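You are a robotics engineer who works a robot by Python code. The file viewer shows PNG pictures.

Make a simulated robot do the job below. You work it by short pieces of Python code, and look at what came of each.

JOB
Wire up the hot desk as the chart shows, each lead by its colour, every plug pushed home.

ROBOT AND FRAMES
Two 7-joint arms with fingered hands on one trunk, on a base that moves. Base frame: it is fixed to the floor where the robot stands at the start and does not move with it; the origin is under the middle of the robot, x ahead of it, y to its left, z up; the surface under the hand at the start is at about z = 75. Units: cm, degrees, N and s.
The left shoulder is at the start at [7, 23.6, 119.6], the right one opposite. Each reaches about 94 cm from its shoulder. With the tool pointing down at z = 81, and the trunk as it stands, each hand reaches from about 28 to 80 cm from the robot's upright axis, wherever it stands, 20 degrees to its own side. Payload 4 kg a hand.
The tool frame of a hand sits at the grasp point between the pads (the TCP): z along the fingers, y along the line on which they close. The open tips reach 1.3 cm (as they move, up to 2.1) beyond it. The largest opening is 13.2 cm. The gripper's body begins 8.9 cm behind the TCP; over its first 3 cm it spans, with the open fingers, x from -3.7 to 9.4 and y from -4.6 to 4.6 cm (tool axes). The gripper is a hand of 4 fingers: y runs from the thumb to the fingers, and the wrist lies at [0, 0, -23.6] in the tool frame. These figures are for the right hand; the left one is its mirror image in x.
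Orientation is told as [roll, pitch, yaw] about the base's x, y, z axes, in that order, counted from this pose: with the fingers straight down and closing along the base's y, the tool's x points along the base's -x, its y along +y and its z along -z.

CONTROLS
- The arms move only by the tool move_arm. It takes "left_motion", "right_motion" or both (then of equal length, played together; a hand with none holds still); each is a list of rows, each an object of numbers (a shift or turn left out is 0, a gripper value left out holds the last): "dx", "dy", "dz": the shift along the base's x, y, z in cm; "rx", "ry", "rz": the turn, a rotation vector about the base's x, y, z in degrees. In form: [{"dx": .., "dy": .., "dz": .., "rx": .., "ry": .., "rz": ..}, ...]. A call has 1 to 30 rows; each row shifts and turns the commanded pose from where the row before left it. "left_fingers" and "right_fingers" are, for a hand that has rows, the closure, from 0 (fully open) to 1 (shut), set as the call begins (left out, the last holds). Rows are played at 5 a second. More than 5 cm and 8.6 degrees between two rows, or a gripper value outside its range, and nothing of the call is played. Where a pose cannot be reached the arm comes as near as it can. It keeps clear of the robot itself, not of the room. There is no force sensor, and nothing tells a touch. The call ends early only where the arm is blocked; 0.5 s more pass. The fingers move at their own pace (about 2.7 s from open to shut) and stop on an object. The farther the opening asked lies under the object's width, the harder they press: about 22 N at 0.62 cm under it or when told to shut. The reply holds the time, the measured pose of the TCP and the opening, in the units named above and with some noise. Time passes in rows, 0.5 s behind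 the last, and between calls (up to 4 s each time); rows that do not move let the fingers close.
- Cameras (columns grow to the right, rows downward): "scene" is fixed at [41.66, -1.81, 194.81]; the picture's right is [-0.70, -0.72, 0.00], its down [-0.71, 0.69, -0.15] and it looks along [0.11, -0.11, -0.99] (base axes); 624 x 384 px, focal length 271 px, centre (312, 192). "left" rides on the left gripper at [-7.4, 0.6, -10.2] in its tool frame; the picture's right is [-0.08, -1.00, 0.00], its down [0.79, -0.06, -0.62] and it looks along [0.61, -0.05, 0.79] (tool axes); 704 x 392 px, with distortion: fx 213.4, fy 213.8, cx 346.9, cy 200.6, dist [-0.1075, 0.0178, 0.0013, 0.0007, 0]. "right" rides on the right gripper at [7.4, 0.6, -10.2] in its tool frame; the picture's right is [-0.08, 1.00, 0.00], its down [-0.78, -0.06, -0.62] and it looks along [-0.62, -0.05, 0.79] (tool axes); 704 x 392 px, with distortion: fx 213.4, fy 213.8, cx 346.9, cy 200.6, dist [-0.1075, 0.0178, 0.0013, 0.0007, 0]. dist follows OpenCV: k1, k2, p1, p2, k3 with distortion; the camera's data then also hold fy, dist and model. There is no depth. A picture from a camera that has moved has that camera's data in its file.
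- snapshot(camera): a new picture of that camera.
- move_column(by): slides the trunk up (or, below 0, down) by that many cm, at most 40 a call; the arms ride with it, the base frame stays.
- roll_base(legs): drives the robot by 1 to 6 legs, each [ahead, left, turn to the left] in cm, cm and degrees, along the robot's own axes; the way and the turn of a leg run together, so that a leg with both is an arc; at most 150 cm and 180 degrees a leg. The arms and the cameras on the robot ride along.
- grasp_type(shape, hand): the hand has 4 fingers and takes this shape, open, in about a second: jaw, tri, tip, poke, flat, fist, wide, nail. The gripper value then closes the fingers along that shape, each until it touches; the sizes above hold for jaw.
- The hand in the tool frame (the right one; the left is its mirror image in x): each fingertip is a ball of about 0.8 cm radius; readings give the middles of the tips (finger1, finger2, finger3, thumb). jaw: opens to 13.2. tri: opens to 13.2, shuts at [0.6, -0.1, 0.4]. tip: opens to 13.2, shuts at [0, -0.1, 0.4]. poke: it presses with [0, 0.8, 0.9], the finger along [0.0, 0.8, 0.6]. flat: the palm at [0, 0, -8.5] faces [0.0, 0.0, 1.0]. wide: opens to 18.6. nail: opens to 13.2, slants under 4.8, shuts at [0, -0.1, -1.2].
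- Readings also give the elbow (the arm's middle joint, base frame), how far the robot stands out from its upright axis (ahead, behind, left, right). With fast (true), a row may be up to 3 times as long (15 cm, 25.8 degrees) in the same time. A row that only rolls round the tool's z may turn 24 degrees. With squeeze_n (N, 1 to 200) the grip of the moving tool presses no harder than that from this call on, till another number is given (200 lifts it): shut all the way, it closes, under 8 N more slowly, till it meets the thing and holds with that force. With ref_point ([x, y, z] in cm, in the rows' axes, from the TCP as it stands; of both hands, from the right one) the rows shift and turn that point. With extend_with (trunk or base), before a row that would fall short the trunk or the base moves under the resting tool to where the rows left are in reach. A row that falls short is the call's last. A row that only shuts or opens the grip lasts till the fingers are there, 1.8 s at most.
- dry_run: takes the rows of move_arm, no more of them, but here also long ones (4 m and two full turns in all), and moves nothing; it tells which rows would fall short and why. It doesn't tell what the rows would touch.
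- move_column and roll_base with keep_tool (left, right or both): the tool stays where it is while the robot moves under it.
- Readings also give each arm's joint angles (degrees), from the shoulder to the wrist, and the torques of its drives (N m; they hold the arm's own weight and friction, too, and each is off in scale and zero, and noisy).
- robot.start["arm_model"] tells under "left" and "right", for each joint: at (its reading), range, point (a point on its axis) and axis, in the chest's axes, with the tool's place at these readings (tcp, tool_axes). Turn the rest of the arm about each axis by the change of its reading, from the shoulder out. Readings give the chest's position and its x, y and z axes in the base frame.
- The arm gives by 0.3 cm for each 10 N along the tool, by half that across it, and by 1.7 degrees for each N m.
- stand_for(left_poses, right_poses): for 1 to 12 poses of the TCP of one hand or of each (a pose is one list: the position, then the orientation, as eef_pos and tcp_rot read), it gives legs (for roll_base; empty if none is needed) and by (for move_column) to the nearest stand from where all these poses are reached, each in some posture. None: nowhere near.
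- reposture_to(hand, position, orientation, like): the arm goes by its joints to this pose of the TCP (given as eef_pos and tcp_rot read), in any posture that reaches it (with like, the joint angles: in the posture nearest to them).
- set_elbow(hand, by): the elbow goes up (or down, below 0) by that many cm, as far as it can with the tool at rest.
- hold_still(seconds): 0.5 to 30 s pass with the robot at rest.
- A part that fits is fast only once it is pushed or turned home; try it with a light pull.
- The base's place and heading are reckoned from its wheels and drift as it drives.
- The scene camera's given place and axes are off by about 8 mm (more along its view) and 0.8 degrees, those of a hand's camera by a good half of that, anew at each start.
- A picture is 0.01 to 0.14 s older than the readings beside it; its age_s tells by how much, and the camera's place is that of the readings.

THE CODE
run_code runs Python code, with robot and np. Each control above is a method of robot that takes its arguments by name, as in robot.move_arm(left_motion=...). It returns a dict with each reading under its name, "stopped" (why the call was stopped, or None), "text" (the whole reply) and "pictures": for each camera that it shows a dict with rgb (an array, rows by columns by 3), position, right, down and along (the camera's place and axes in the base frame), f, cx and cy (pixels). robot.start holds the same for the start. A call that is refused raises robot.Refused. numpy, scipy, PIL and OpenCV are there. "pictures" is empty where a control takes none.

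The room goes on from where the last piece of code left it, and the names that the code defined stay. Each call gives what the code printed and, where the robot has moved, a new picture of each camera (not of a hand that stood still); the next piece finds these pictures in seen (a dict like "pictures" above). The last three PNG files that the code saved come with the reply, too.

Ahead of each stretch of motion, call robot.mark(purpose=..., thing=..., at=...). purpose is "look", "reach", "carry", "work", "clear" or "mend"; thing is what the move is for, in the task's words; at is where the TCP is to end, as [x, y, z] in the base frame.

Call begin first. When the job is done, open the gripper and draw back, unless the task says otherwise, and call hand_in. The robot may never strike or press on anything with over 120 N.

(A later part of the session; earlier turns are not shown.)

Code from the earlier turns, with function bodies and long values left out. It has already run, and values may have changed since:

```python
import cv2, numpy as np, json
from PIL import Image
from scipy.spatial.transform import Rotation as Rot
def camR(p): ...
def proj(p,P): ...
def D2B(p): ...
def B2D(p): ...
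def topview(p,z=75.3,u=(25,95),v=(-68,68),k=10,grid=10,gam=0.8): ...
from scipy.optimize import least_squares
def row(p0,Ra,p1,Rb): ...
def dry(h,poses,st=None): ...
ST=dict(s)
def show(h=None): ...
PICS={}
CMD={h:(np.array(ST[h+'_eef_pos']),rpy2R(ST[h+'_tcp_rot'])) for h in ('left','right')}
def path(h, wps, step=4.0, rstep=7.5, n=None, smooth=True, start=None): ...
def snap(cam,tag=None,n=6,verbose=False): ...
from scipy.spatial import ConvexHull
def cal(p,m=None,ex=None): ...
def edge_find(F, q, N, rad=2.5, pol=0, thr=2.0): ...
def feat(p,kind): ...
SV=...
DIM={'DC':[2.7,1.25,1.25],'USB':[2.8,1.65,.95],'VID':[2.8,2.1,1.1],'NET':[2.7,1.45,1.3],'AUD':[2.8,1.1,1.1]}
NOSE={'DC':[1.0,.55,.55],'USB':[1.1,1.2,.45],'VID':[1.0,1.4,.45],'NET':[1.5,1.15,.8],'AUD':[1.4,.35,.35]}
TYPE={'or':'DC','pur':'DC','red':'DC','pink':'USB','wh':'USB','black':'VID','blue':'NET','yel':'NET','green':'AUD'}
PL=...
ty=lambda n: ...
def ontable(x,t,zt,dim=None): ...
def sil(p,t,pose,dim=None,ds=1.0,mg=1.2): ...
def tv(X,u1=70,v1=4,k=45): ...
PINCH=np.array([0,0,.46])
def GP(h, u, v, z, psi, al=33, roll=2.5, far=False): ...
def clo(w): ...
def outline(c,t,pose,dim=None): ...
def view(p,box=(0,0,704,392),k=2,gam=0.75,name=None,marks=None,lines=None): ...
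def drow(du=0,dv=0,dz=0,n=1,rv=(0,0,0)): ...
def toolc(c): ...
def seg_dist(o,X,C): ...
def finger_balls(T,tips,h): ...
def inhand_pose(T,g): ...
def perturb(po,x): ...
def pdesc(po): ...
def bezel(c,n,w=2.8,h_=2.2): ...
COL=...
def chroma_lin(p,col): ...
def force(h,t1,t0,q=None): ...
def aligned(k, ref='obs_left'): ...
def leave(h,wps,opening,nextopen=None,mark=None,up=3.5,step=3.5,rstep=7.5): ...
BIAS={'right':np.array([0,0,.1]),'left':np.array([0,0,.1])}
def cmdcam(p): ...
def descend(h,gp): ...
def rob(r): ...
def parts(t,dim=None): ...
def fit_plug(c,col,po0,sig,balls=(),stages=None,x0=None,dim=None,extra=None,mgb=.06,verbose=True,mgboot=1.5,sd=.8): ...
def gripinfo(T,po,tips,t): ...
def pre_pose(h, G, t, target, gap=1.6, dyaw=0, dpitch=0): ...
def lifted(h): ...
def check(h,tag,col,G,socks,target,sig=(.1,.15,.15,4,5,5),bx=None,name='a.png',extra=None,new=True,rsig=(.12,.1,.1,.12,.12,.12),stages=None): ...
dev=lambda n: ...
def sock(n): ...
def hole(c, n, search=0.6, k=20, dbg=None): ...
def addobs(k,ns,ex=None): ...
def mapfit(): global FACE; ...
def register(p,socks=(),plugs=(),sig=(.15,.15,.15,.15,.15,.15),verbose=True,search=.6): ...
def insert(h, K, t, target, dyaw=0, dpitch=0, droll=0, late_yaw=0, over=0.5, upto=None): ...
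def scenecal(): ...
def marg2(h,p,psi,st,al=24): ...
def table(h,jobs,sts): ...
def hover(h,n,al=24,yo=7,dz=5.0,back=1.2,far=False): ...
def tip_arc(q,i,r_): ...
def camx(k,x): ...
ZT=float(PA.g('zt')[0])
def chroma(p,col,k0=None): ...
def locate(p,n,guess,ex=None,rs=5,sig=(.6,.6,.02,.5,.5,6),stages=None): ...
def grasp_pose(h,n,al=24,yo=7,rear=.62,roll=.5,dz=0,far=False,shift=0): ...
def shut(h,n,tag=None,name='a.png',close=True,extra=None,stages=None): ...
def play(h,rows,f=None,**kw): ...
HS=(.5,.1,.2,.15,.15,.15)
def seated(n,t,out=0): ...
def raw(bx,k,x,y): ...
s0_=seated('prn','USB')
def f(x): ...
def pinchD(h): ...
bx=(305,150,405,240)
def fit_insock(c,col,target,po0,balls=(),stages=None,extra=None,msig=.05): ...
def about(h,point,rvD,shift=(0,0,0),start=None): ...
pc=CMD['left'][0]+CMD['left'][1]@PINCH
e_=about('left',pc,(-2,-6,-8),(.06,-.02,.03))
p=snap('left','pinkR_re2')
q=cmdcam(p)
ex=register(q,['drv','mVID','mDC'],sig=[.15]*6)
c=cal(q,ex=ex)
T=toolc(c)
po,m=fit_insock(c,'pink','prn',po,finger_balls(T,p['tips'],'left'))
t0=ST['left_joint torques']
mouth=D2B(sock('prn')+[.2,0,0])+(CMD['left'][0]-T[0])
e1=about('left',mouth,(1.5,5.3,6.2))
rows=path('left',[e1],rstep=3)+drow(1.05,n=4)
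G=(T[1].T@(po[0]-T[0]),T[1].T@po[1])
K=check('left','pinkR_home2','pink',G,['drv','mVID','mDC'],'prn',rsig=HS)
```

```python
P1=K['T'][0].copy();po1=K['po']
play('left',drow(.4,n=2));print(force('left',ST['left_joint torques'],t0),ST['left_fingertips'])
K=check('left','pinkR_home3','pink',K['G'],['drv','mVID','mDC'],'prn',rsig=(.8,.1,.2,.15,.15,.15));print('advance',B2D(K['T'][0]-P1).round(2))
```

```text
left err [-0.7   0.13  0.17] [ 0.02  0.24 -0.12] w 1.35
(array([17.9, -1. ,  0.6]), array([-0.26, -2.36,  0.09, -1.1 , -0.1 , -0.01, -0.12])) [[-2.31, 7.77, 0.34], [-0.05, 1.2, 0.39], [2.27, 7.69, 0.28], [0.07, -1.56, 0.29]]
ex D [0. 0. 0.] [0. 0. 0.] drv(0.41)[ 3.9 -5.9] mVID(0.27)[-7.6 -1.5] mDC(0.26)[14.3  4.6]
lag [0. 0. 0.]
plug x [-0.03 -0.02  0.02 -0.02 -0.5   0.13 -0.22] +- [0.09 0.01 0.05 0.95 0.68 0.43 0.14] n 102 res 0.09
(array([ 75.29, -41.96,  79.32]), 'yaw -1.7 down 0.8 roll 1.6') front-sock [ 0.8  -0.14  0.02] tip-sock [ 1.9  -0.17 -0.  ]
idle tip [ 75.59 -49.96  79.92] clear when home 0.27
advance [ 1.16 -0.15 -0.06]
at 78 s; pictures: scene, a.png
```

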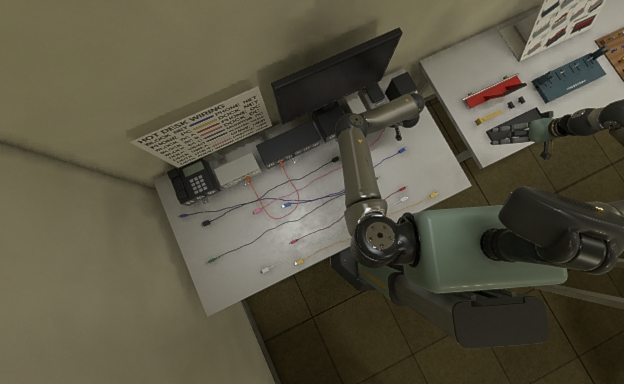

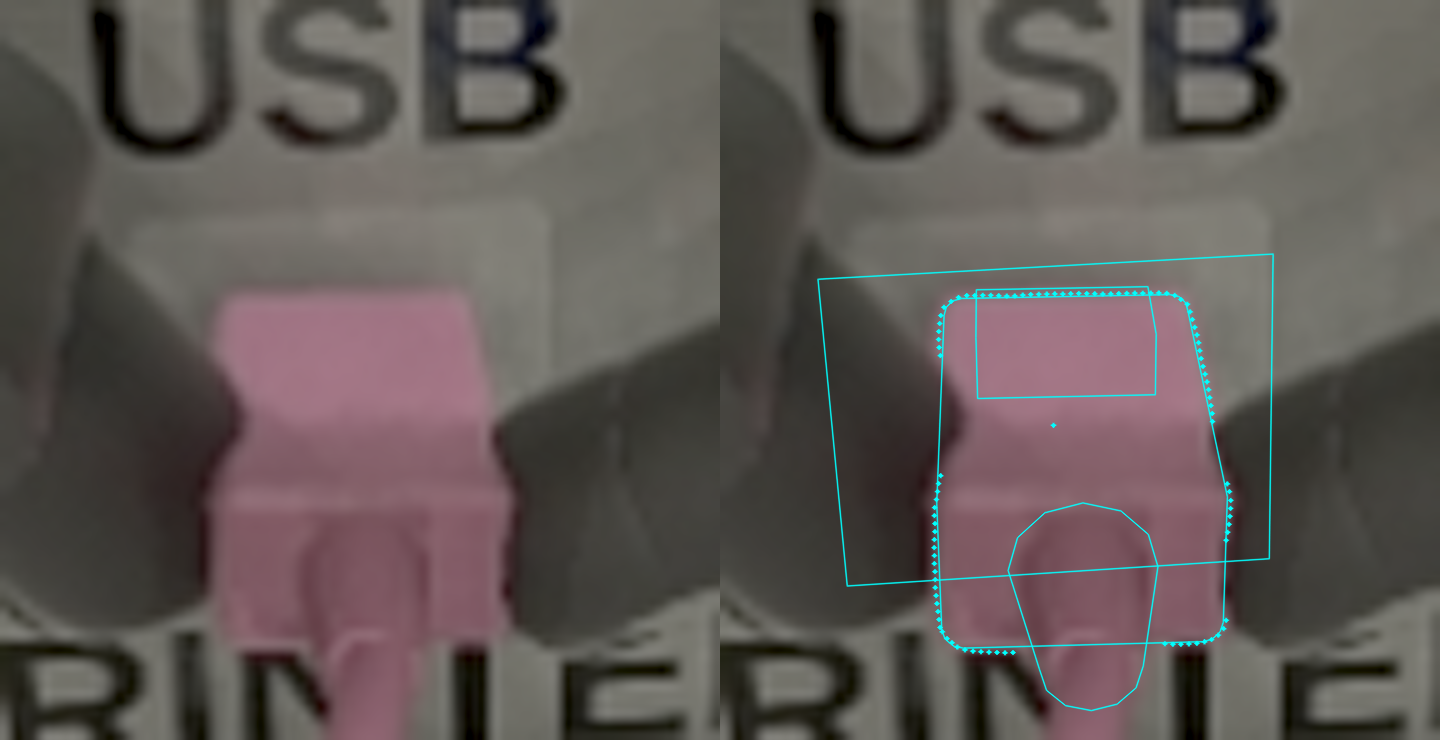

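```python
def register(p,socks=(),plugs=(),sig=(.15,.15,.15,.15,.15,.15),verbose=True,search=.7,ex0=None):
    ex=np.zeros(6) if ex0 is None else np.r_[ex0,0,0,0];m0=ex.copy();sig=np.array(sig)
    for it in range(3):
        c=cal(p,ex=ex);H_=[(n,)+hole(c,n,search if it==0 else .4) for n in socks];H_=[(n,uv,q_) for n,uv,q_ in H_ if 8<uv[0]<696];O=[(D2B(sock(n)),uv) for n,uv,q_ in H_ if q_>(.8 if it==0 else .93)]
        def f(x):
            c=cal(p,ex=x);return np.concatenate([(x-m0)/sig]+[rob((proj(c,X)-m)/.25) for X,m in O])
        r=least_squares(f,ex);ex=r.x
    c=cal(p,ex=ex)
    if verbose:print('ex D',B2D(ex[:3]).round(2),B2D(ex[3:]).round(2),' '.join('%s(%.2f)%s'%(n,q_,(proj(c,D2B(sock(n)))-uv).round(1)) for n,uv,q_ in H_))
    return ex
def near_socks(c,h=None,skip=()):
    out=[]
    for n in SV:
        if n in skip or n in DONE:continue
        X=D2B(sock(n));z=(X-c['position'])@np.asarray(c['along']);uv=proj(c,X)
        if z>3 and np.linalg.norm(X-c['position'])/z<3.2 and 12<uv[0]<692 and 5<uv[1]<387:out.append(n)
    return out
DONE={'dDC':'or','bB':'or'}
def regpic(p,skip=(),loaded=False,verbose=True):
    q=cmdcam(p);ex0=(p['position']-q['position'])*(1 if loaded else .5)
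    ns=near_socks(cal(p),skip=skip);ex=register(q,ns,sig=[.25 if loaded else .12]*3+[.12]*3,ex0=ex0,verbose=verbose);return cal(q,ex=ex)
def check(h,tag,col,G,target,sig=(.1,.15,.15,4,5,5),name='a.png',extra=None,new=True,loaded=False,stages=None):
    p=snap(h,tag) if new else PICS[tag];c=regpic(p,[target] if loaded else [],loaded);T=toolc(c);lag=B2D(T[0]-p['tcp']-BIAS[h]);print('lag',lag.round(2))
    t=TYPE[col];po,m=fit_plug(c,col,inhand_pose(T,G),sig,finger_balls(T,p['tips'],h),extra=extra,stages=stages)
    S_=sock(target);fr=B2D(po[0]+po[1][:,0]*DIM[t][0]/2);tp_=B2D(po[0]+po[1][:,0]*(DIM[t][0]/2+NOSE[t][0]))
    print(pdesc(po),'front-sock',(fr-S_).round(2),'tip-sock',(tp_-S_).round(2))
    idle=max([B2D(T[0]+T[1]@p['tips'][i]) for i in(0,2)],key=lambda x:x[0]);print('idle tip',idle.round(2),'clear when home',round(fr[0]-idle[0]-.75,2));gripinfo(T,po,[p['tips'][1],p['tips'][3]],t)
    u=proj(c,po[0]);bx=(u[0]-36,u[1]-30,u[0]+36,u[1]+46)
    Image.fromarray(np.hstack([view(p,bx,10,gam=.6),view(p,bx,10,gam=.6,lines=outline(c,t,po)+[bezel(c,target)],marks=list(m)+[proj(c,D2B(S_))])])).save(name)
    return dict(p=p,c=c,T=T,po=po,G=(T[1].T@(po[0]-T[0]),T[1].T@po[1]),front=fr-S_,tip=tp_-S_,lag=lag)
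Ka=check('left','pinkR_home2','pink',G,'prn',new=False,loaded=True)
K=check('left','pinkR_home3','pink',Ka['G'],'prn',new=False,loaded=True);print('advance',B2D(K['T'][0]-Ka['T'][0]).round(2))
```

```text
ex D [-0.73  0.18  0.06] [-0.01  0.    0.01] mDC(0.91)[1.3 0.4] mVID(0.98)[ 0. -0.] drv(0.98)[0. 0.] spk(0.36)[ 3.4 -1.7]
lag [-0.73  0.18  0.06]
plug x [-0.03 -0.07  0.01  2.77 -0.15 -0.07 -0.18] +- [0.09 0.01 0.05 0.97 0.7  0.43 0.14] n 103 res 0.13
(array([ 74.18, -41.76,  79.36]), 'yaw -1.7 down 1.2 roll 1.6') front-sock [-0.31  0.06  0.05] tip-sock [0.79 0.03 0.02]
idle tip [ 74.47 -49.78  79.98] clear when home 0.28
tips in plug frame (from front) [array([-1.98, -1.26, -0.12]), array([-1.55,  1.6 ,  0.06])]
ex D [-0.95  0.17  0.03] [-0.03  0.01  0.03] mVID(0.98)[ 0.  -0.1] drv(0.97)[0.  0.1] spk(0.34)[4.1 0.2]
lag [-0.95  0.17  0.03]
plug x [-0.03 -0.02  0.02 -0.02 -0.5   0.13 -0.22] +- [0.09 0.01 0.05 0.95 0.68 0.43 0.14] n 102 res 0.09
(array([ 74.34, -41.79,  79.35]), 'yaw -1.7 down 0.9 roll 1.6') front-sock [-0.15  0.03  0.04] tip-sock [0.95 0.   0.03]
idle tip [ 74.64 -49.79  79.95] clear when home 0.27
tips in plug frame (from front) [array([-1.96, -1.24, -0.14]), array([-1.52,  1.48,  0.06])]
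advance [ 0.19 -0.01 -0.03]
at 78 s; pictures: a.png
```

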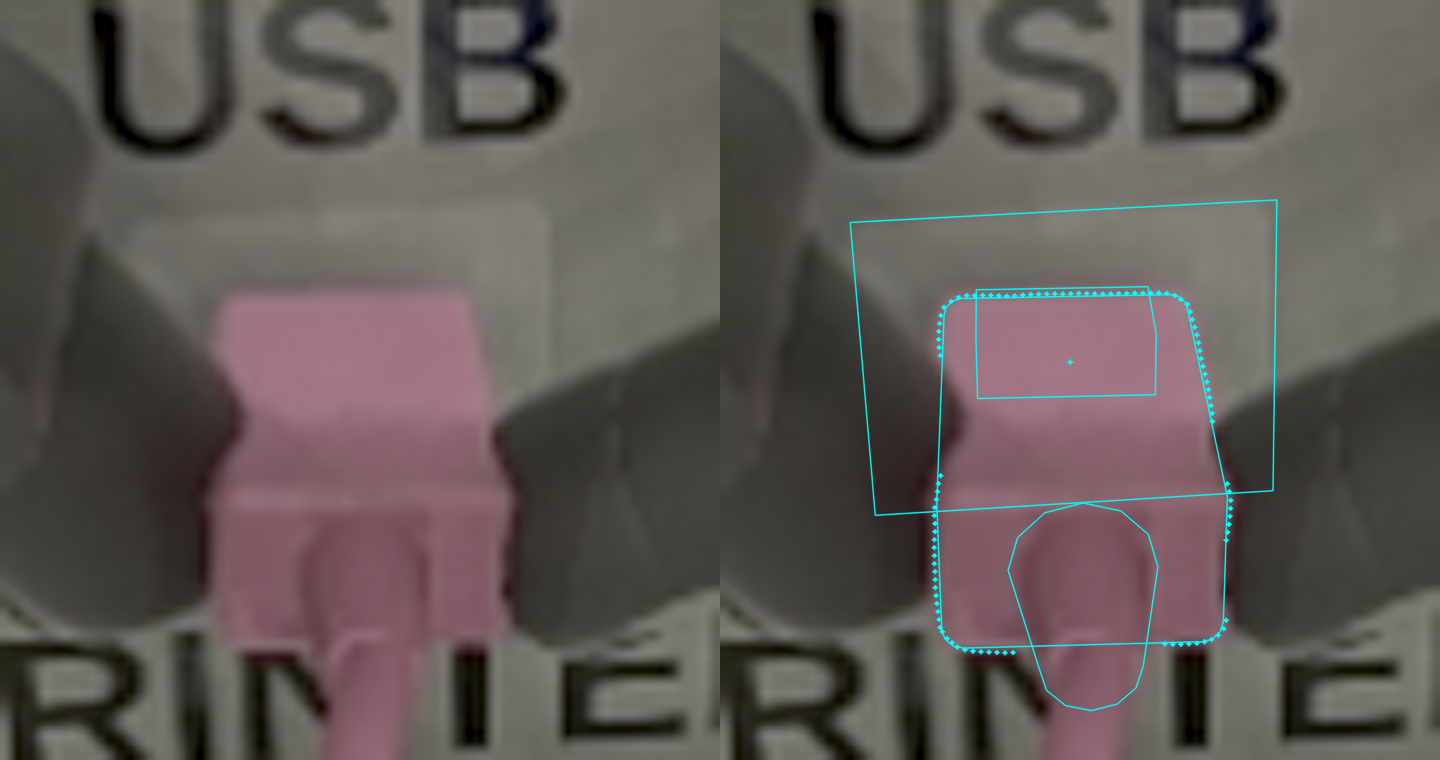

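```python
Ka=K
play('left',drow(.3,n=2));print(force('left',ST['left_joint torques'],t0),ST['left_fingertips'])
K=check('left','pinkR_home4','pink',Ka['G'],'prn',loaded=True);print('advance',B2D(K['T'][0]-Ka['T'][0]).round(2))
```

```text
left err [-1.06  0.21  0.01] [ 0.07  0.54 -0.12] w 1.37
(array([22.9, -1.4, -1.2]), array([-0.86, -2.21,  0.24, -0.85, -0.11, -0.06, -0.05])) [[-2.31, 7.77, 0.34], [-0.05, 1.2, 0.39], [2.27, 7.69, 0.28], [0.07, -1.56, 0.29]]
ex D [-1.14  0.16 -0.  ] [-0.04 -0.01  0.03] mVID(0.98)[-0.  -0.1] drv(0.97)[0.  0.1] spk(0.35)[ 1.  -1.6]
lag [-1.14  0.17 -0.  ]
plug x [-0.04  0.   -0.    0.78 -0.35  0.7  -0.22] +- [0.08 0.01 0.05 0.92 0.68 0.44 0.14] n 101 res 0.09
(array([ 74.41, -41.79,  79.32]), 'yaw -1.0 down 0.8 roll 2.5') front-sock [-0.08  0.05  0.01] tip-sock [ 1.02  0.03 -0.  ]
idle tip [ 74.74 -49.79  79.89] clear when home 0.23
tips in plug frame (from front) [array([-1.94, -1.24, -0.11]), array([-1.47,  1.48,  0.04])]
advance [ 0.11 -0.   -0.03]
at 78 s; pictures: scene, a.png
```

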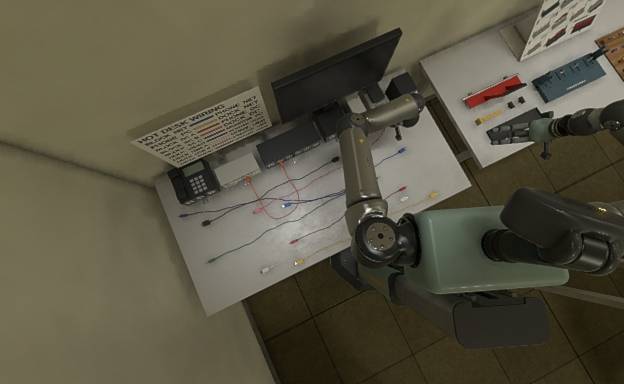

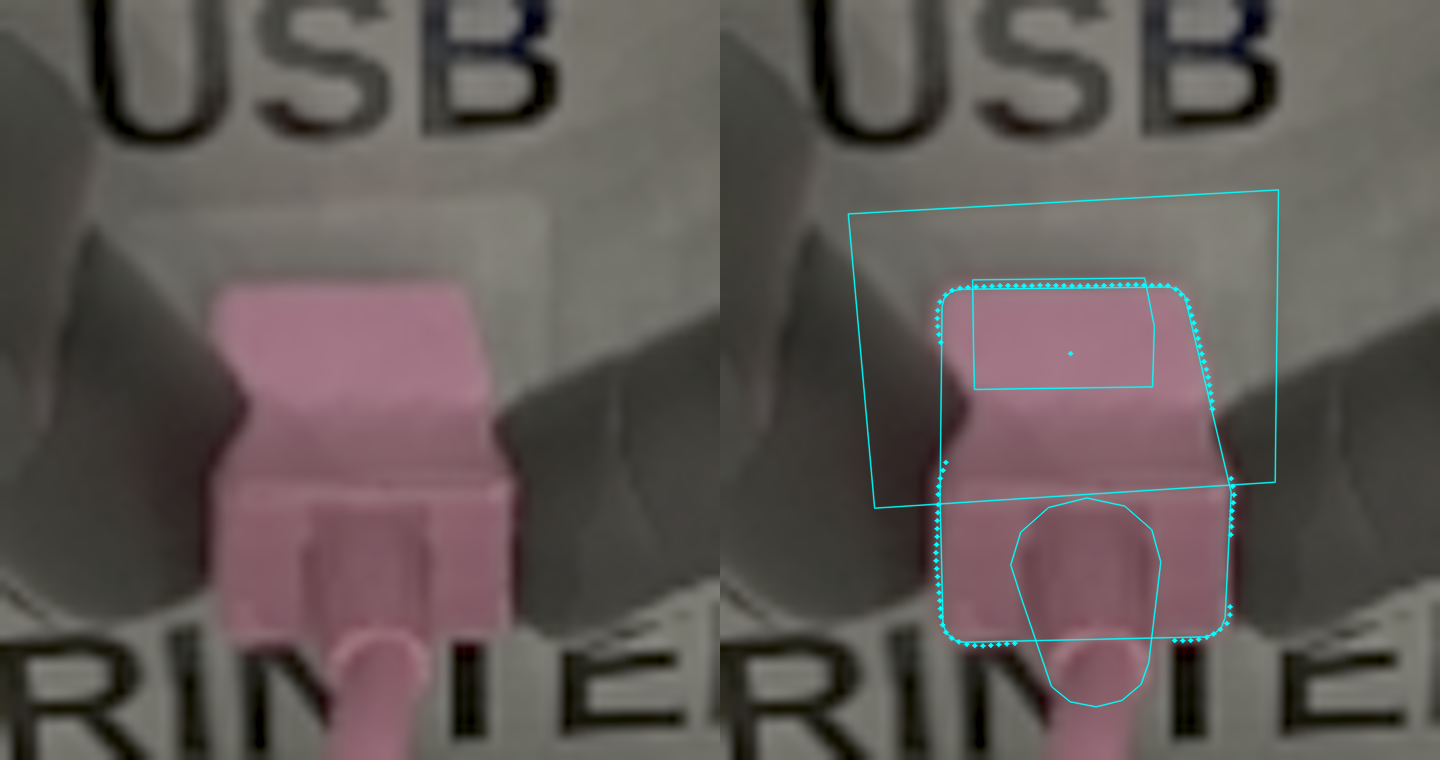

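```python
def release(h,unload,opening,wps,mark,step=3.5,rstep=7.5,up=3.5,test=False):
    p0,R_=CMD[h];a=(p0+D2B((-unload,0,0)),R_);a2=(a[0]+D2B((-.6,0,.7)),R_);b=(a[0]+D2B((-2.2,0,up)),R_)
    if test: print(dry(h,[b]+wps,ST)['text']);return
    play(h,[row(p0,R_,*a)])
    robot.mark(**mark)
    rows=drow(n=1)+[row(*a,*a2)]+path(h,[b]+wps,step=step,rstep=rstep,start=a2)
    for i in range(0,len(rows),30):play(h,rows[i:i+30],clo(opening) if i==0 else None)
    show(h)
al=18
hv=hover('left','blackR',al=al,yo=8.5)
w=[GP('left',67,-26,84,-55,al),hv]
release('left',.85,3.1,w,None,test=True)
robot.mark(purpose='clear',thing="pink plug in PRINTER USB",at=(CMD['left'][0]+D2B((-3,0,3.5))).tolist())
release('left',.85,3.1,w,dict(purpose='reach',thing="black lead's right plug",at=hv[0].tolist()))
DONE['prn']='pink'
p=snap('left','blackR_pre');c=regpic(p);T=toolc(c);print('bias',B2D(T[0]-CMD['left'][0]).round(2))
u=proj(c,D2B(sock('prn')));view(p,(u[0]-45,u[1]-35,u[0]+25,u[1]+20),14,gam=.6,name='a.png')
g=snap('right','R_obs2');u=proj(cal(g),D2B(sock('prn')));view(g,(u[0]-30,u[1]-35,u[0]+30,u[1]+20),12,name='b.png');
```

```text
every row is in reach
left fingertips at the last pose, as now bent (base frame): [[54.3, -28.3, 80.5], [59.3, -33.2, 81.0], [52.6, -32.3, 82.1], [61.9, -34.3, 81.0]]
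left err [-0.24 -0.    0.02] [0.07 0.03 0.12] w 1.37
left err [0.11 0.01 0.1 ] [-0.24 -0.19  0.3 ] w 3.26
left D [ 66.95 -12.9   81.36] rpy [2.4, 18.2, 65.2] w 3.26 q [84.0, 65.1, -117.4, 111.5, -45.6, -2.1, -33.8] el [ 59.  19. 126.]
ex D [ 0.03 -0.1   0.23] [ 0.05 -0.01 -0.06] dUB(0.51)[ 1.9 -1.9] dAUD(0.98)[0.1 0. ] mDC(0.98)[-0.2  0.1] mVID(0.54)[-0.3 -0.4] drv(0.95)[ 0.  -0.2] spk(-0.10)[0.3 0.2]
bias [ 0.16 -0.13  0.2 ]
at 84 s; pictures: scene, left, a.png, b.png
```

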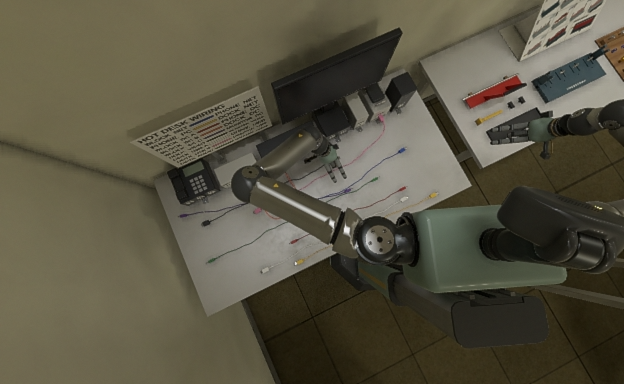

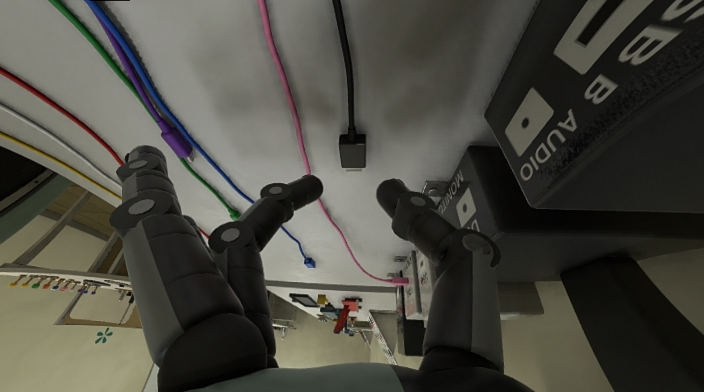

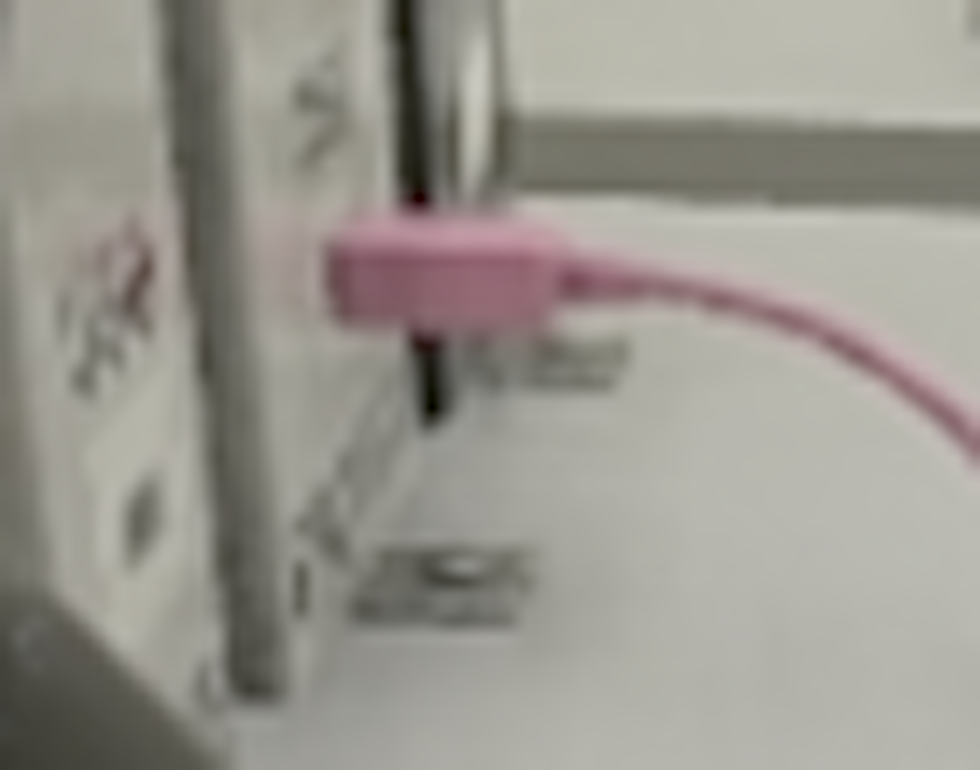

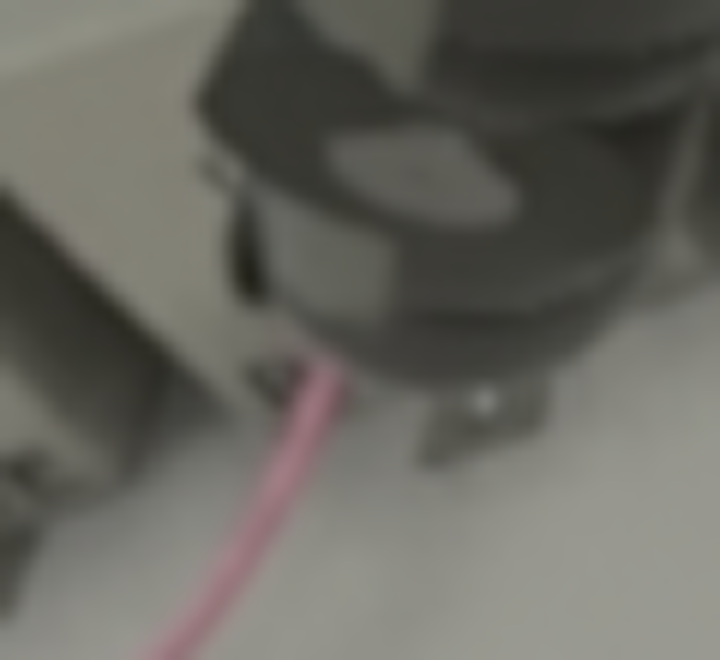

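```python
def depth(c,n,col=None,balls=(),k=12,name=None):
    col=col or DONE[n];t=TYPE[col];st_=[(chroma(c,col),r_,-1,2) for r_ in(3,2)]+[(chroma_lin(c,col),1.2,-1,1.5)]*2 if col in COL else None
    po,m=fit_insock(c,col,n,seated(n,t),balls,stages=st_);u=proj(c,po[0]);r_=max(16,int(213*2.6/np.linalg.norm(po[0]-c['position'])))
    return view(c,(u[0]-r_,u[1]-r_,u[0]+r_,u[1]+r_),max(4,300//r_),gam=.6,lines=outline(c,t,seated(n,t)),marks=m,name=name)
depth(c,'prn',name='b.png')
def pre(h,n,tag=None,rs=5,win=7,name='a.png',new=True,stages=None,sig=(.6,.6,.02,.5,.5,6)):
    p=snap(h,tag or n+'_pre') if new else PICS[tag or n+'_pre'];c=regpic(p);T=toolc(c);b=T[0]-CMD[h][0];print('bias',B2D(b).round(2))
    BIAS[h]=.35*BIAS[h]+.65*b if np.abs(b-BIAS[h]).max()<.5 else BIAS[h]
    q=cmdcam(p);q['right'],q['down'],q['along']=camR(p)
    PL[n],im=locate(q,n,PL[n],rs=rs,stages=stages,sig=sig);c=cal(q);u_,v_=PL[n][:2];k=600//(2*win)
    tvw=topview(c,z=ZT+.2,u=(u_-win,u_+win),v=(v_-win,v_+win),k=k,grid=1 if win<5 else 2)
    po=ontable(PL[n],ty(n),ZT);V_=B2D(po[0]+parts(ty(n))[0]@po[1].T);hv=ConvexHull(V_[:,:2]).vertices
    cv2.polylines(tvw,[np.array([tv(x,u_+win,v_+win,k) for x in V_[hv]])],True,(255,0,0),1)
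    Image.fromarray(np.hstack([cv2.resize(im,(600,600)),cv2.resize(tvw,(600,600))])).save(name);return c
c=pre('left','blackR',new=False)
```

```text
prn (array([ 74.4 , -41.9 ,  79.36]), 'yaw 1.3 down 1.0 roll -1.2') front-sock [-0.09 -0.01  0.04] +- 0.09 bias -0.05 n 47 res 0.09
ex D [ 0.03 -0.1   0.23] [ 0.05 -0.01 -0.06] dUB(0.51)[ 1.9 -1.9] dAUD(0.98)[0.1 0. ] mDC(0.98)[-0.2  0.1] mVID(0.54)[-0.3 -0.4] drv(0.95)[ 0.  -0.2] spk(-0.10)[0.3 0.2]
bias [ 0.16 -0.13  0.2 ]
plug x [-0.01  0.02 -0.    0.2   0.23  0.11 -0.12] +- [0.02 0.01 0.02 0.46 0.47 0.48 0.08] n 129 res 0.12
blackR [ 66.81 -14.9  -89.03]
at 84 s; pictures: b.png, a.png
```

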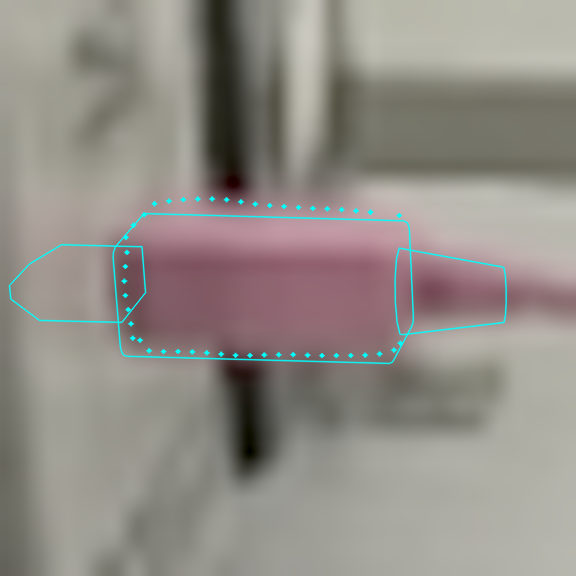

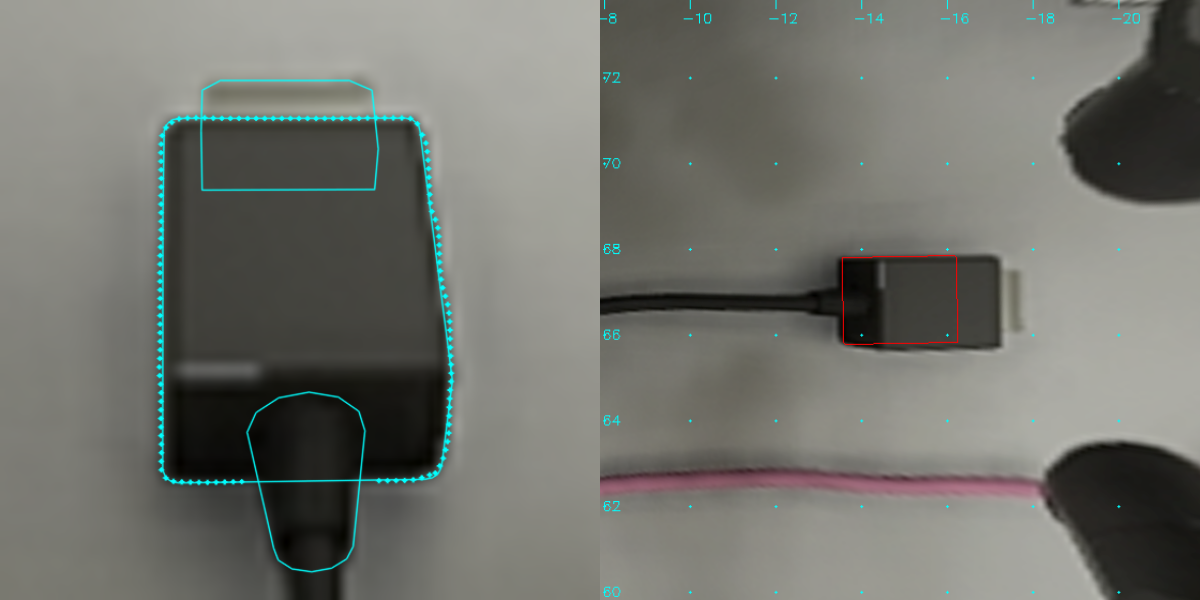

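```python
def pick(h,n,al=18,yo=8.5,dz=-.17,roll=0,rear=.6,far=False,via=None,extra=None,stages=None,what=None):
    gp=grasp_pose(h,n,al=al,yo=yo,dz=dz,roll=roll,rear=rear,far=far);t_=ST[h+'_joint torques']
    robot.mark(purpose='reach',thing=what,at=gp[0].tolist())
    play(h,via(gp) if via else descend(h,gp));print('force',force(h,ST[h+'_joint torques'],t_)[0])
    return shut(h,n,extra=extra,stages=stages)
def shut(h,n,tag=None,name='a.png',close=True,extra=None,stages=None):
    col=n[:-1];t=ty(n)
    if close:play(h,drow(n=1),1.0);print(ST[h+'_fingertips'])
    p=snap(h,tag or n+'_shut') if close else PICS[tag or n+'_shut'];c=regpic(p,loaded=True);T=toolc(c);print('lag',B2D(T[0]-CMD[h][0]-BIAS[h]).round(2))
    po0=ontable(PL[n],t,ZT);mid=T[0]+T[1]@((p['tips'][1]+p['tips'][3])/2+[0,.1,0]);po0=(po0[0]+po0[1][:,1]*((mid-po0[0])@po0[1][:,1]),po0[1])
    po,m=fit_plug(c,col,po0,[.07,.12,.08,4,3,4],finger_balls(T,p['tips'],h),extra=extra,stages=stages);print(pdesc(po),'half height',round(DIM[t][2]/2,2));gripinfo(T,po,[p['tips'][1],p['tips'][3],np.array([2.3,7.72,.42]),np.array([-2.3,7.72,.42])],t)
    u=proj(c,po[0]);bx=(u[0]-36,u[1]-32,u[0]+36,u[1]+36)
    Image.fromarray(np.hstack([view(p,bx,10,gam=.6),view(p,bx,10,gam=.6,lines=outline(c,t,po),marks=m)])).save(name)
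    return (T[1].T@(po[0]-T[0]),T[1].T@po[1])
G0=pick('left','blackR',what="black lead's right plug")
```

```text
left err [0.14 0.2  0.36] [-0.05 -0.38  0.16] w 3.29
force [-0.1  0.1 -3.6]
left err [ 0.26 -0.07  0.41] [-0.09 -0.66  0.15] w 2.29
[[-2.29, 10.21, -1.12], [0.0, 1.92, 0.58], [2.35, 10.17, -1.2], [0.02, -2.11, 0.45]]
ex D [ 0.13 -0.05  0.29] [-0.   -0.   -0.01] dAUD(0.96)[-0.  0.] mDC(0.49)[-2.6  3. ] mVID(0.33)[-2.2 -0.1] drv(0.27)[-0.5 -0.3] spk(0.37)[-0.  -1.1]
lag [ 0.13 -0.05  0.29]
plug x [ 0.02 -0.1   0.08  0.    0.2  -0.09 -0.23] +- [0.05 0.01 0.04 0.84 0.7  0.4  0.12] n 154 res 0.11
(array([ 66.83, -14.92,  75.77]), 'yaw -89.1 down 0.2 roll 0.0') half height 0.58
tips in plug frame (from front) [array([-2.28, -1.79,  0.19]), array([-1.72,  2.2 ,  0.37]), array([-0.99, -7.85,  0.98]), array([-5.31, -7.21, -0.46])]
at 86 s; pictures: scene, left, a.png
```

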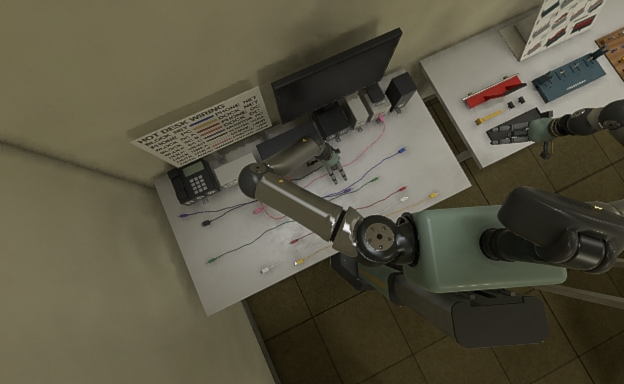

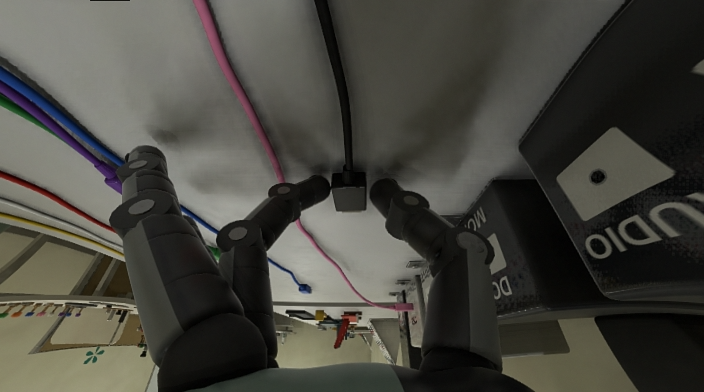

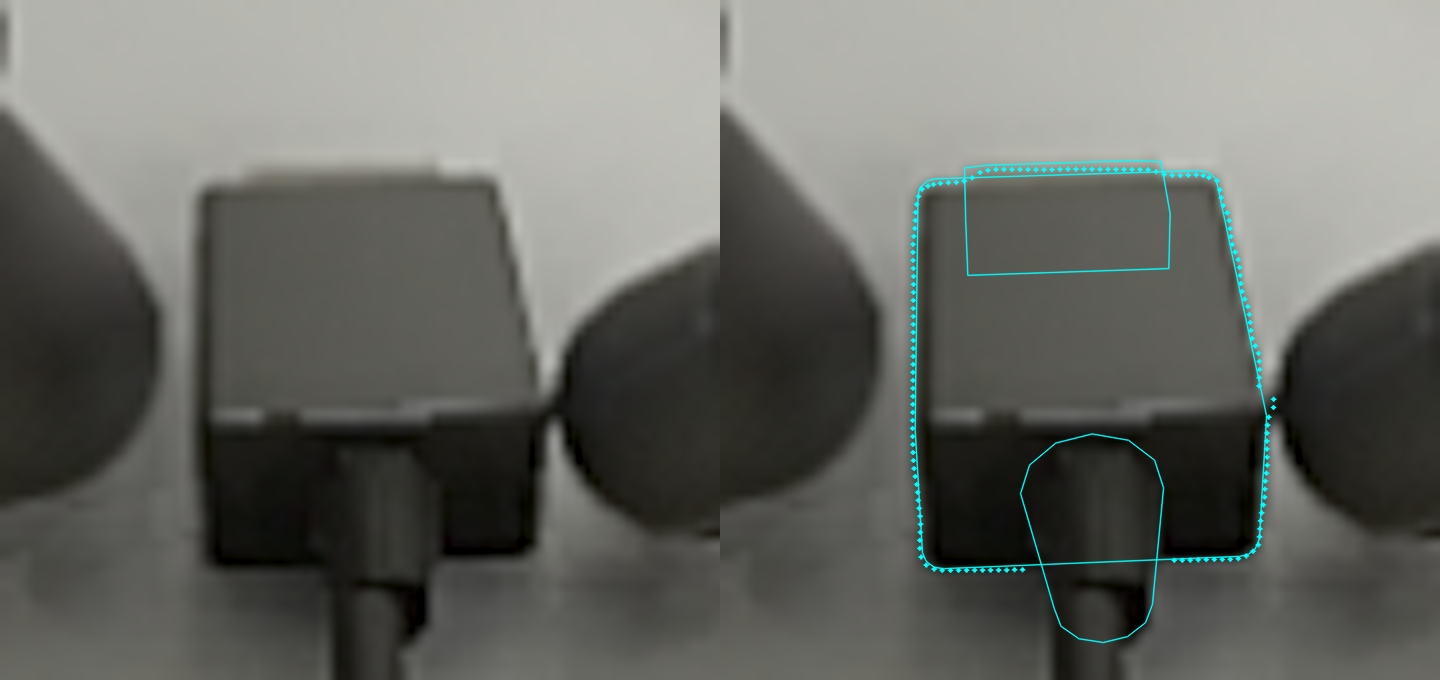

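```python
play('left',drow(dz=.14)+drow(n=2),1.0);print(ST['left_fingertips'])
snap('left','blackR_shut');G0=shut('left','blackR',close=False)
```

```text
left err [0.01 0.1  0.18] [-0.05 -0.38  0.06] w 1.87
[[-2.3, 8.75, -0.1], [0.03, 1.48, 0.37], [2.28, 8.84, -0.24], [-0.06, -1.78, 0.32]]
ex D [-0.09  0.03  0.13] [-0.01 -0.   -0.01] dAUD(0.96)[-0.  0.] mDC(0.48)[ 0.  -0.2] mVID(0.35)[2.3 3.1] drv(0.15)[1.5 2.7] spk(0.37)[ 0.3 -0.6]
lag [-0.1   0.03  0.13]
plug x [ 0.01 -0.14  0.07  1.88 -0.2  -2.79 -0.25] +- [0.06 0.01 0.04 1.11 0.89 0.58 0.14] n 104 res 0.16
(array([ 66.63, -14.91,  75.76]), 'yaw -91.8 down -0.2 roll 1.9') half height 0.58
tips in plug frame (from front) [array([-2.26, -1.41,  0.46]), array([-2.04,  1.84,  0.39]), array([-0.7 , -7.81,  1.27]), array([-5.05, -7.43, -0.15])]
at 87 s; pictures: scene, a.png
```

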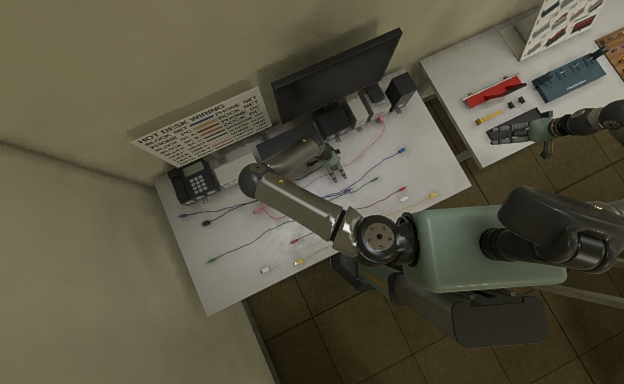

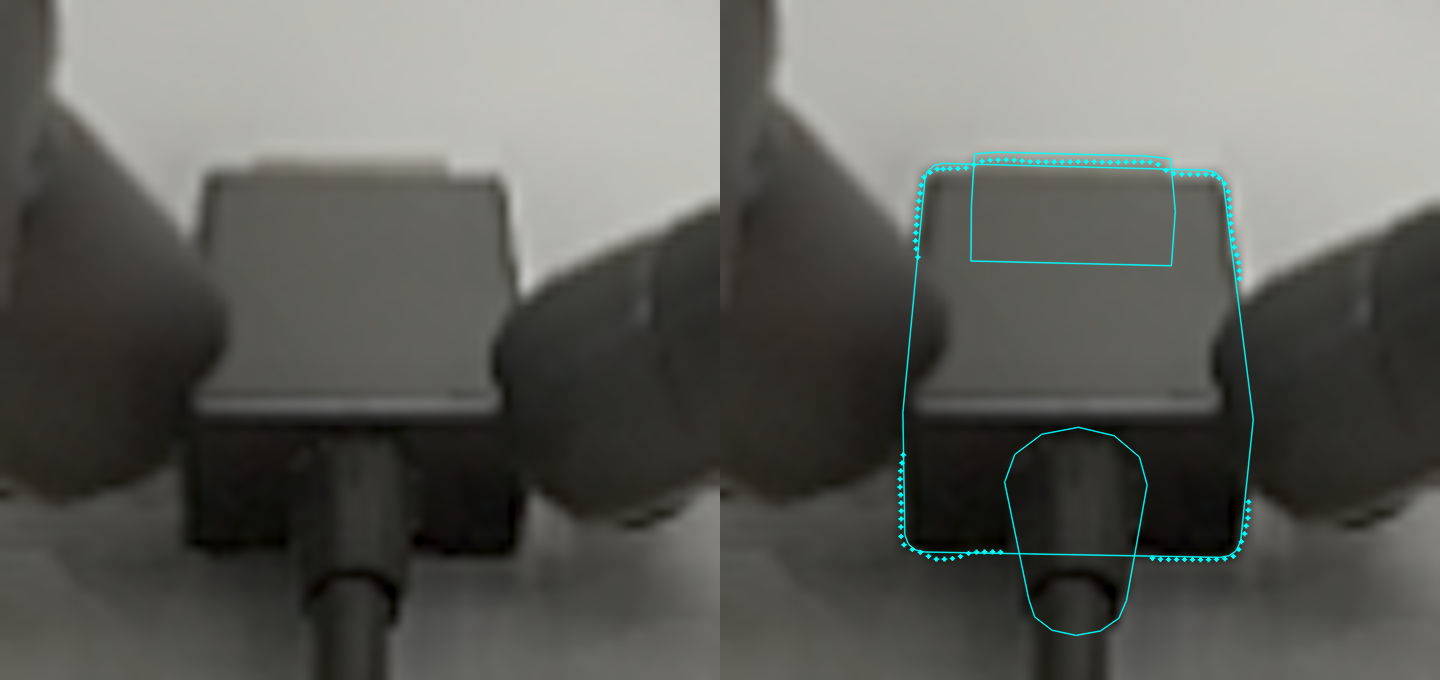

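```python
def carry(h,G,n,target,wps,what,gap=1.7,dyaw=0,step=2.6,rstep=7.5,test=False,lift=None):
    pp=pre_pose(h,G,ty(n),target,gap,dyaw=dyaw);r0,st=lifted(h)
    w=wps+[(pp[0]+D2B((-2.2,0,.1)),pp[1]),pp]
    if test:print(dry(h,[st]+w+[(pp[0]+D2B((3.5,0,0)),pp[1])],ST)['text']);return
    rows=r0+path(h,w,step=step,rstep=rstep,start=st);print(len(rows),'rows')
    robot.mark(purpose='carry',thing=what,at=pp[0].tolist())
    for i in range(0,len(rows),30):play(h,rows[i:i+30])
    show(h);print(ST[h+'_fingertips'])
w=[GP('left',66.5,-17,80.2,-72,al,0)]
carry('left',G0,'blackR','mVID',w,None,test=True)
carry('left',G0,'blackR','mVID',w,"black lead's plug to MONITOR VIDEO")
K=check('left','blackR_ins','black',G0,'mVID')
```

```text
every row is in reach
left fingertips at the last pose, as now bent (base frame): [[57.8, -52.2, 79.5], [62.9, -46.4, 79.5], [61.8, -53.9, 81.0], [64.2, -43.5, 79.5]]
15 rows
left err [-0.04  0.25  0.11] [ 0.48 -0.36  0.4 ] w 1.82
left D [ 70.76 -22.75  80.03] rpy [1.0, 18.3, 156.6] w 1.82 q [74.4, 39.4, -105.4, 107.8, -64.9, -37.1, 81.0] el [ 65.   5. 121.]
[[-2.3, 7.76, 0.34], [-0.04, 1.65, 0.47], [2.33, 7.69, 0.38], [-0.05, -1.82, 0.32]]
ex D [-0.19  0.23 -0.05] [-0.05  0.01 -0.01] dVID(0.98)[-0.1 -0.1] dUA(0.97)[-0.  -0.2] dUB(0.96)[0.1 0.1] dAUD(0.99)[0.1 0.1] mDC(0.18)[ 4.8 -1.7] mVID(0.98)[-0. -0.] drv(0.40)[-4.5 -1. ] spk(0.99)[-0. -0.]
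lag [-0.19  0.22 -0.05]
plug x [-0.    0.01  0.01 -1.54 -5.01 -0.66  0.02] +- [0.08 0.01 0.06 1.02 1.01 0.66 0.16] n 109 res 0.13
(array([ 71.69, -22.95,  79.26]), 'yaw -0.6 down -5.3 roll -1.2') front-sock [-2.89  0.24  0.09] tip-sock [-1.9   0.23  0.18]
idle tip [ 72.35 -30.75  80.51] clear when home -0.08
tips in plug frame (from front) [array([-2.26, -1.61,  0.37]), array([-2.01,  1.86,  0.49])]
at 91 s; pictures: scene, left, a.png
```

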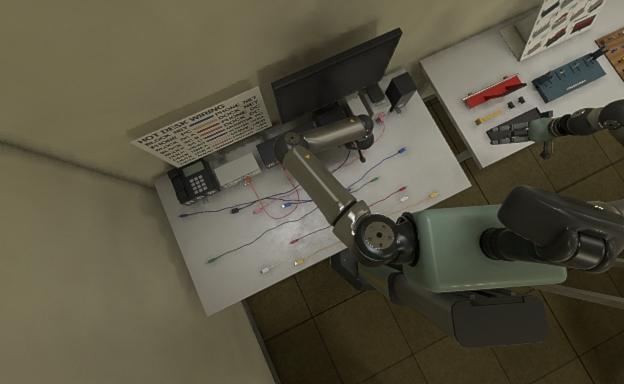

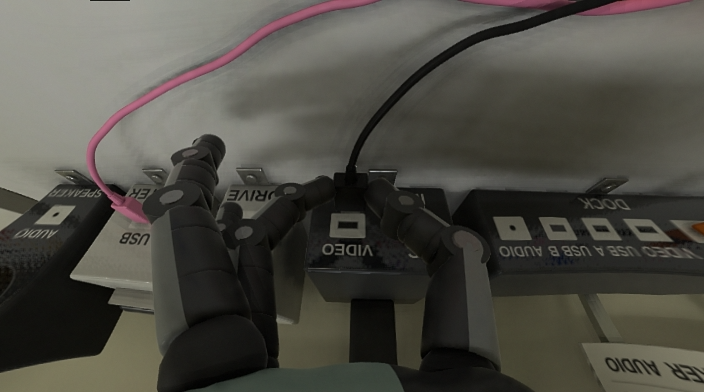

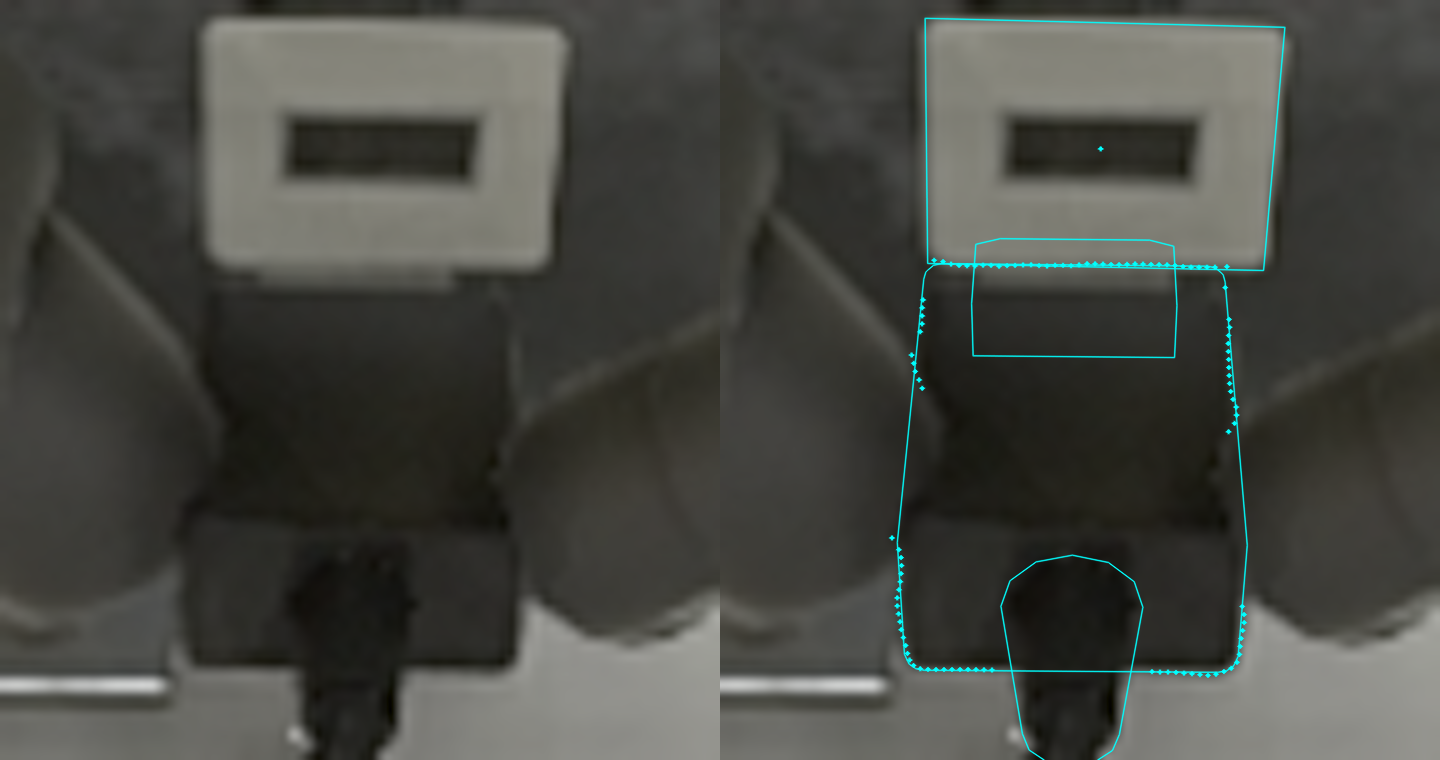

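```python
def logf(p): return (60*np.log(feat(p,'luma')+8)).astype(np.float32)
def stretch(p,lo=5,hi=70):
    q=dict(p);q['rgbf']=np.clip((p['rgbf']-lo)/(hi-lo),0,1)*255;return q
p=PICS['blackR_ins'];F=logf(p)
K=check('left','blackR_ins','black',G0,'mVID',new=False,stages=[(F,.9,0,2)]*3)
u=proj(K['c'],K['po'][0]);bx=(u[0]-30,u[1]-30,u[0]+30,u[1]+36);q=stretch(p,3,50)
Image.fromarray(np.hstack([view(q,bx,12,gam=.8),view(q,bx,12,gam=.8,lines=outline(K['c'],'VID',K['po']))])).save('a.png')
```

```text
ex D [-0.19  0.23 -0.05] [-0.05  0.01 -0.01] dVID(0.98)[-0.1 -0.1] dUA(0.97)[-0.  -0.2] dUB(0.96)[0.1 0.1] dAUD(0.99)[0.1 0.1] mDC(0.18)[ 4.8 -1.7] mVID(0.98)[-0. -0.] drv(0.40)[-4.5 -1. ] spk(0.99)[-0. -0.]
lag [-0.19  0.22 -0.05]
plug x [ 0.01  0.01  0.   -1.9  -4.4  -0.76  0.07] +- [0.08 0.01 0.06 1.02 1.01 0.58 0.15] n 102 res 0.11
(array([ 71.71, -22.95,  79.24]), 'yaw -0.7 down -4.7 roll -1.5') front-sock [-2.88  0.24  0.06] tip-sock [-1.88  0.23  0.15]
idle tip [ 72.35 -30.75  80.51] clear when home -0.06
tips in plug frame (from front) [array([-2.27, -1.61,  0.36]), array([-2.03,  1.85,  0.51])]
at 91 s; pictures: a.png
```

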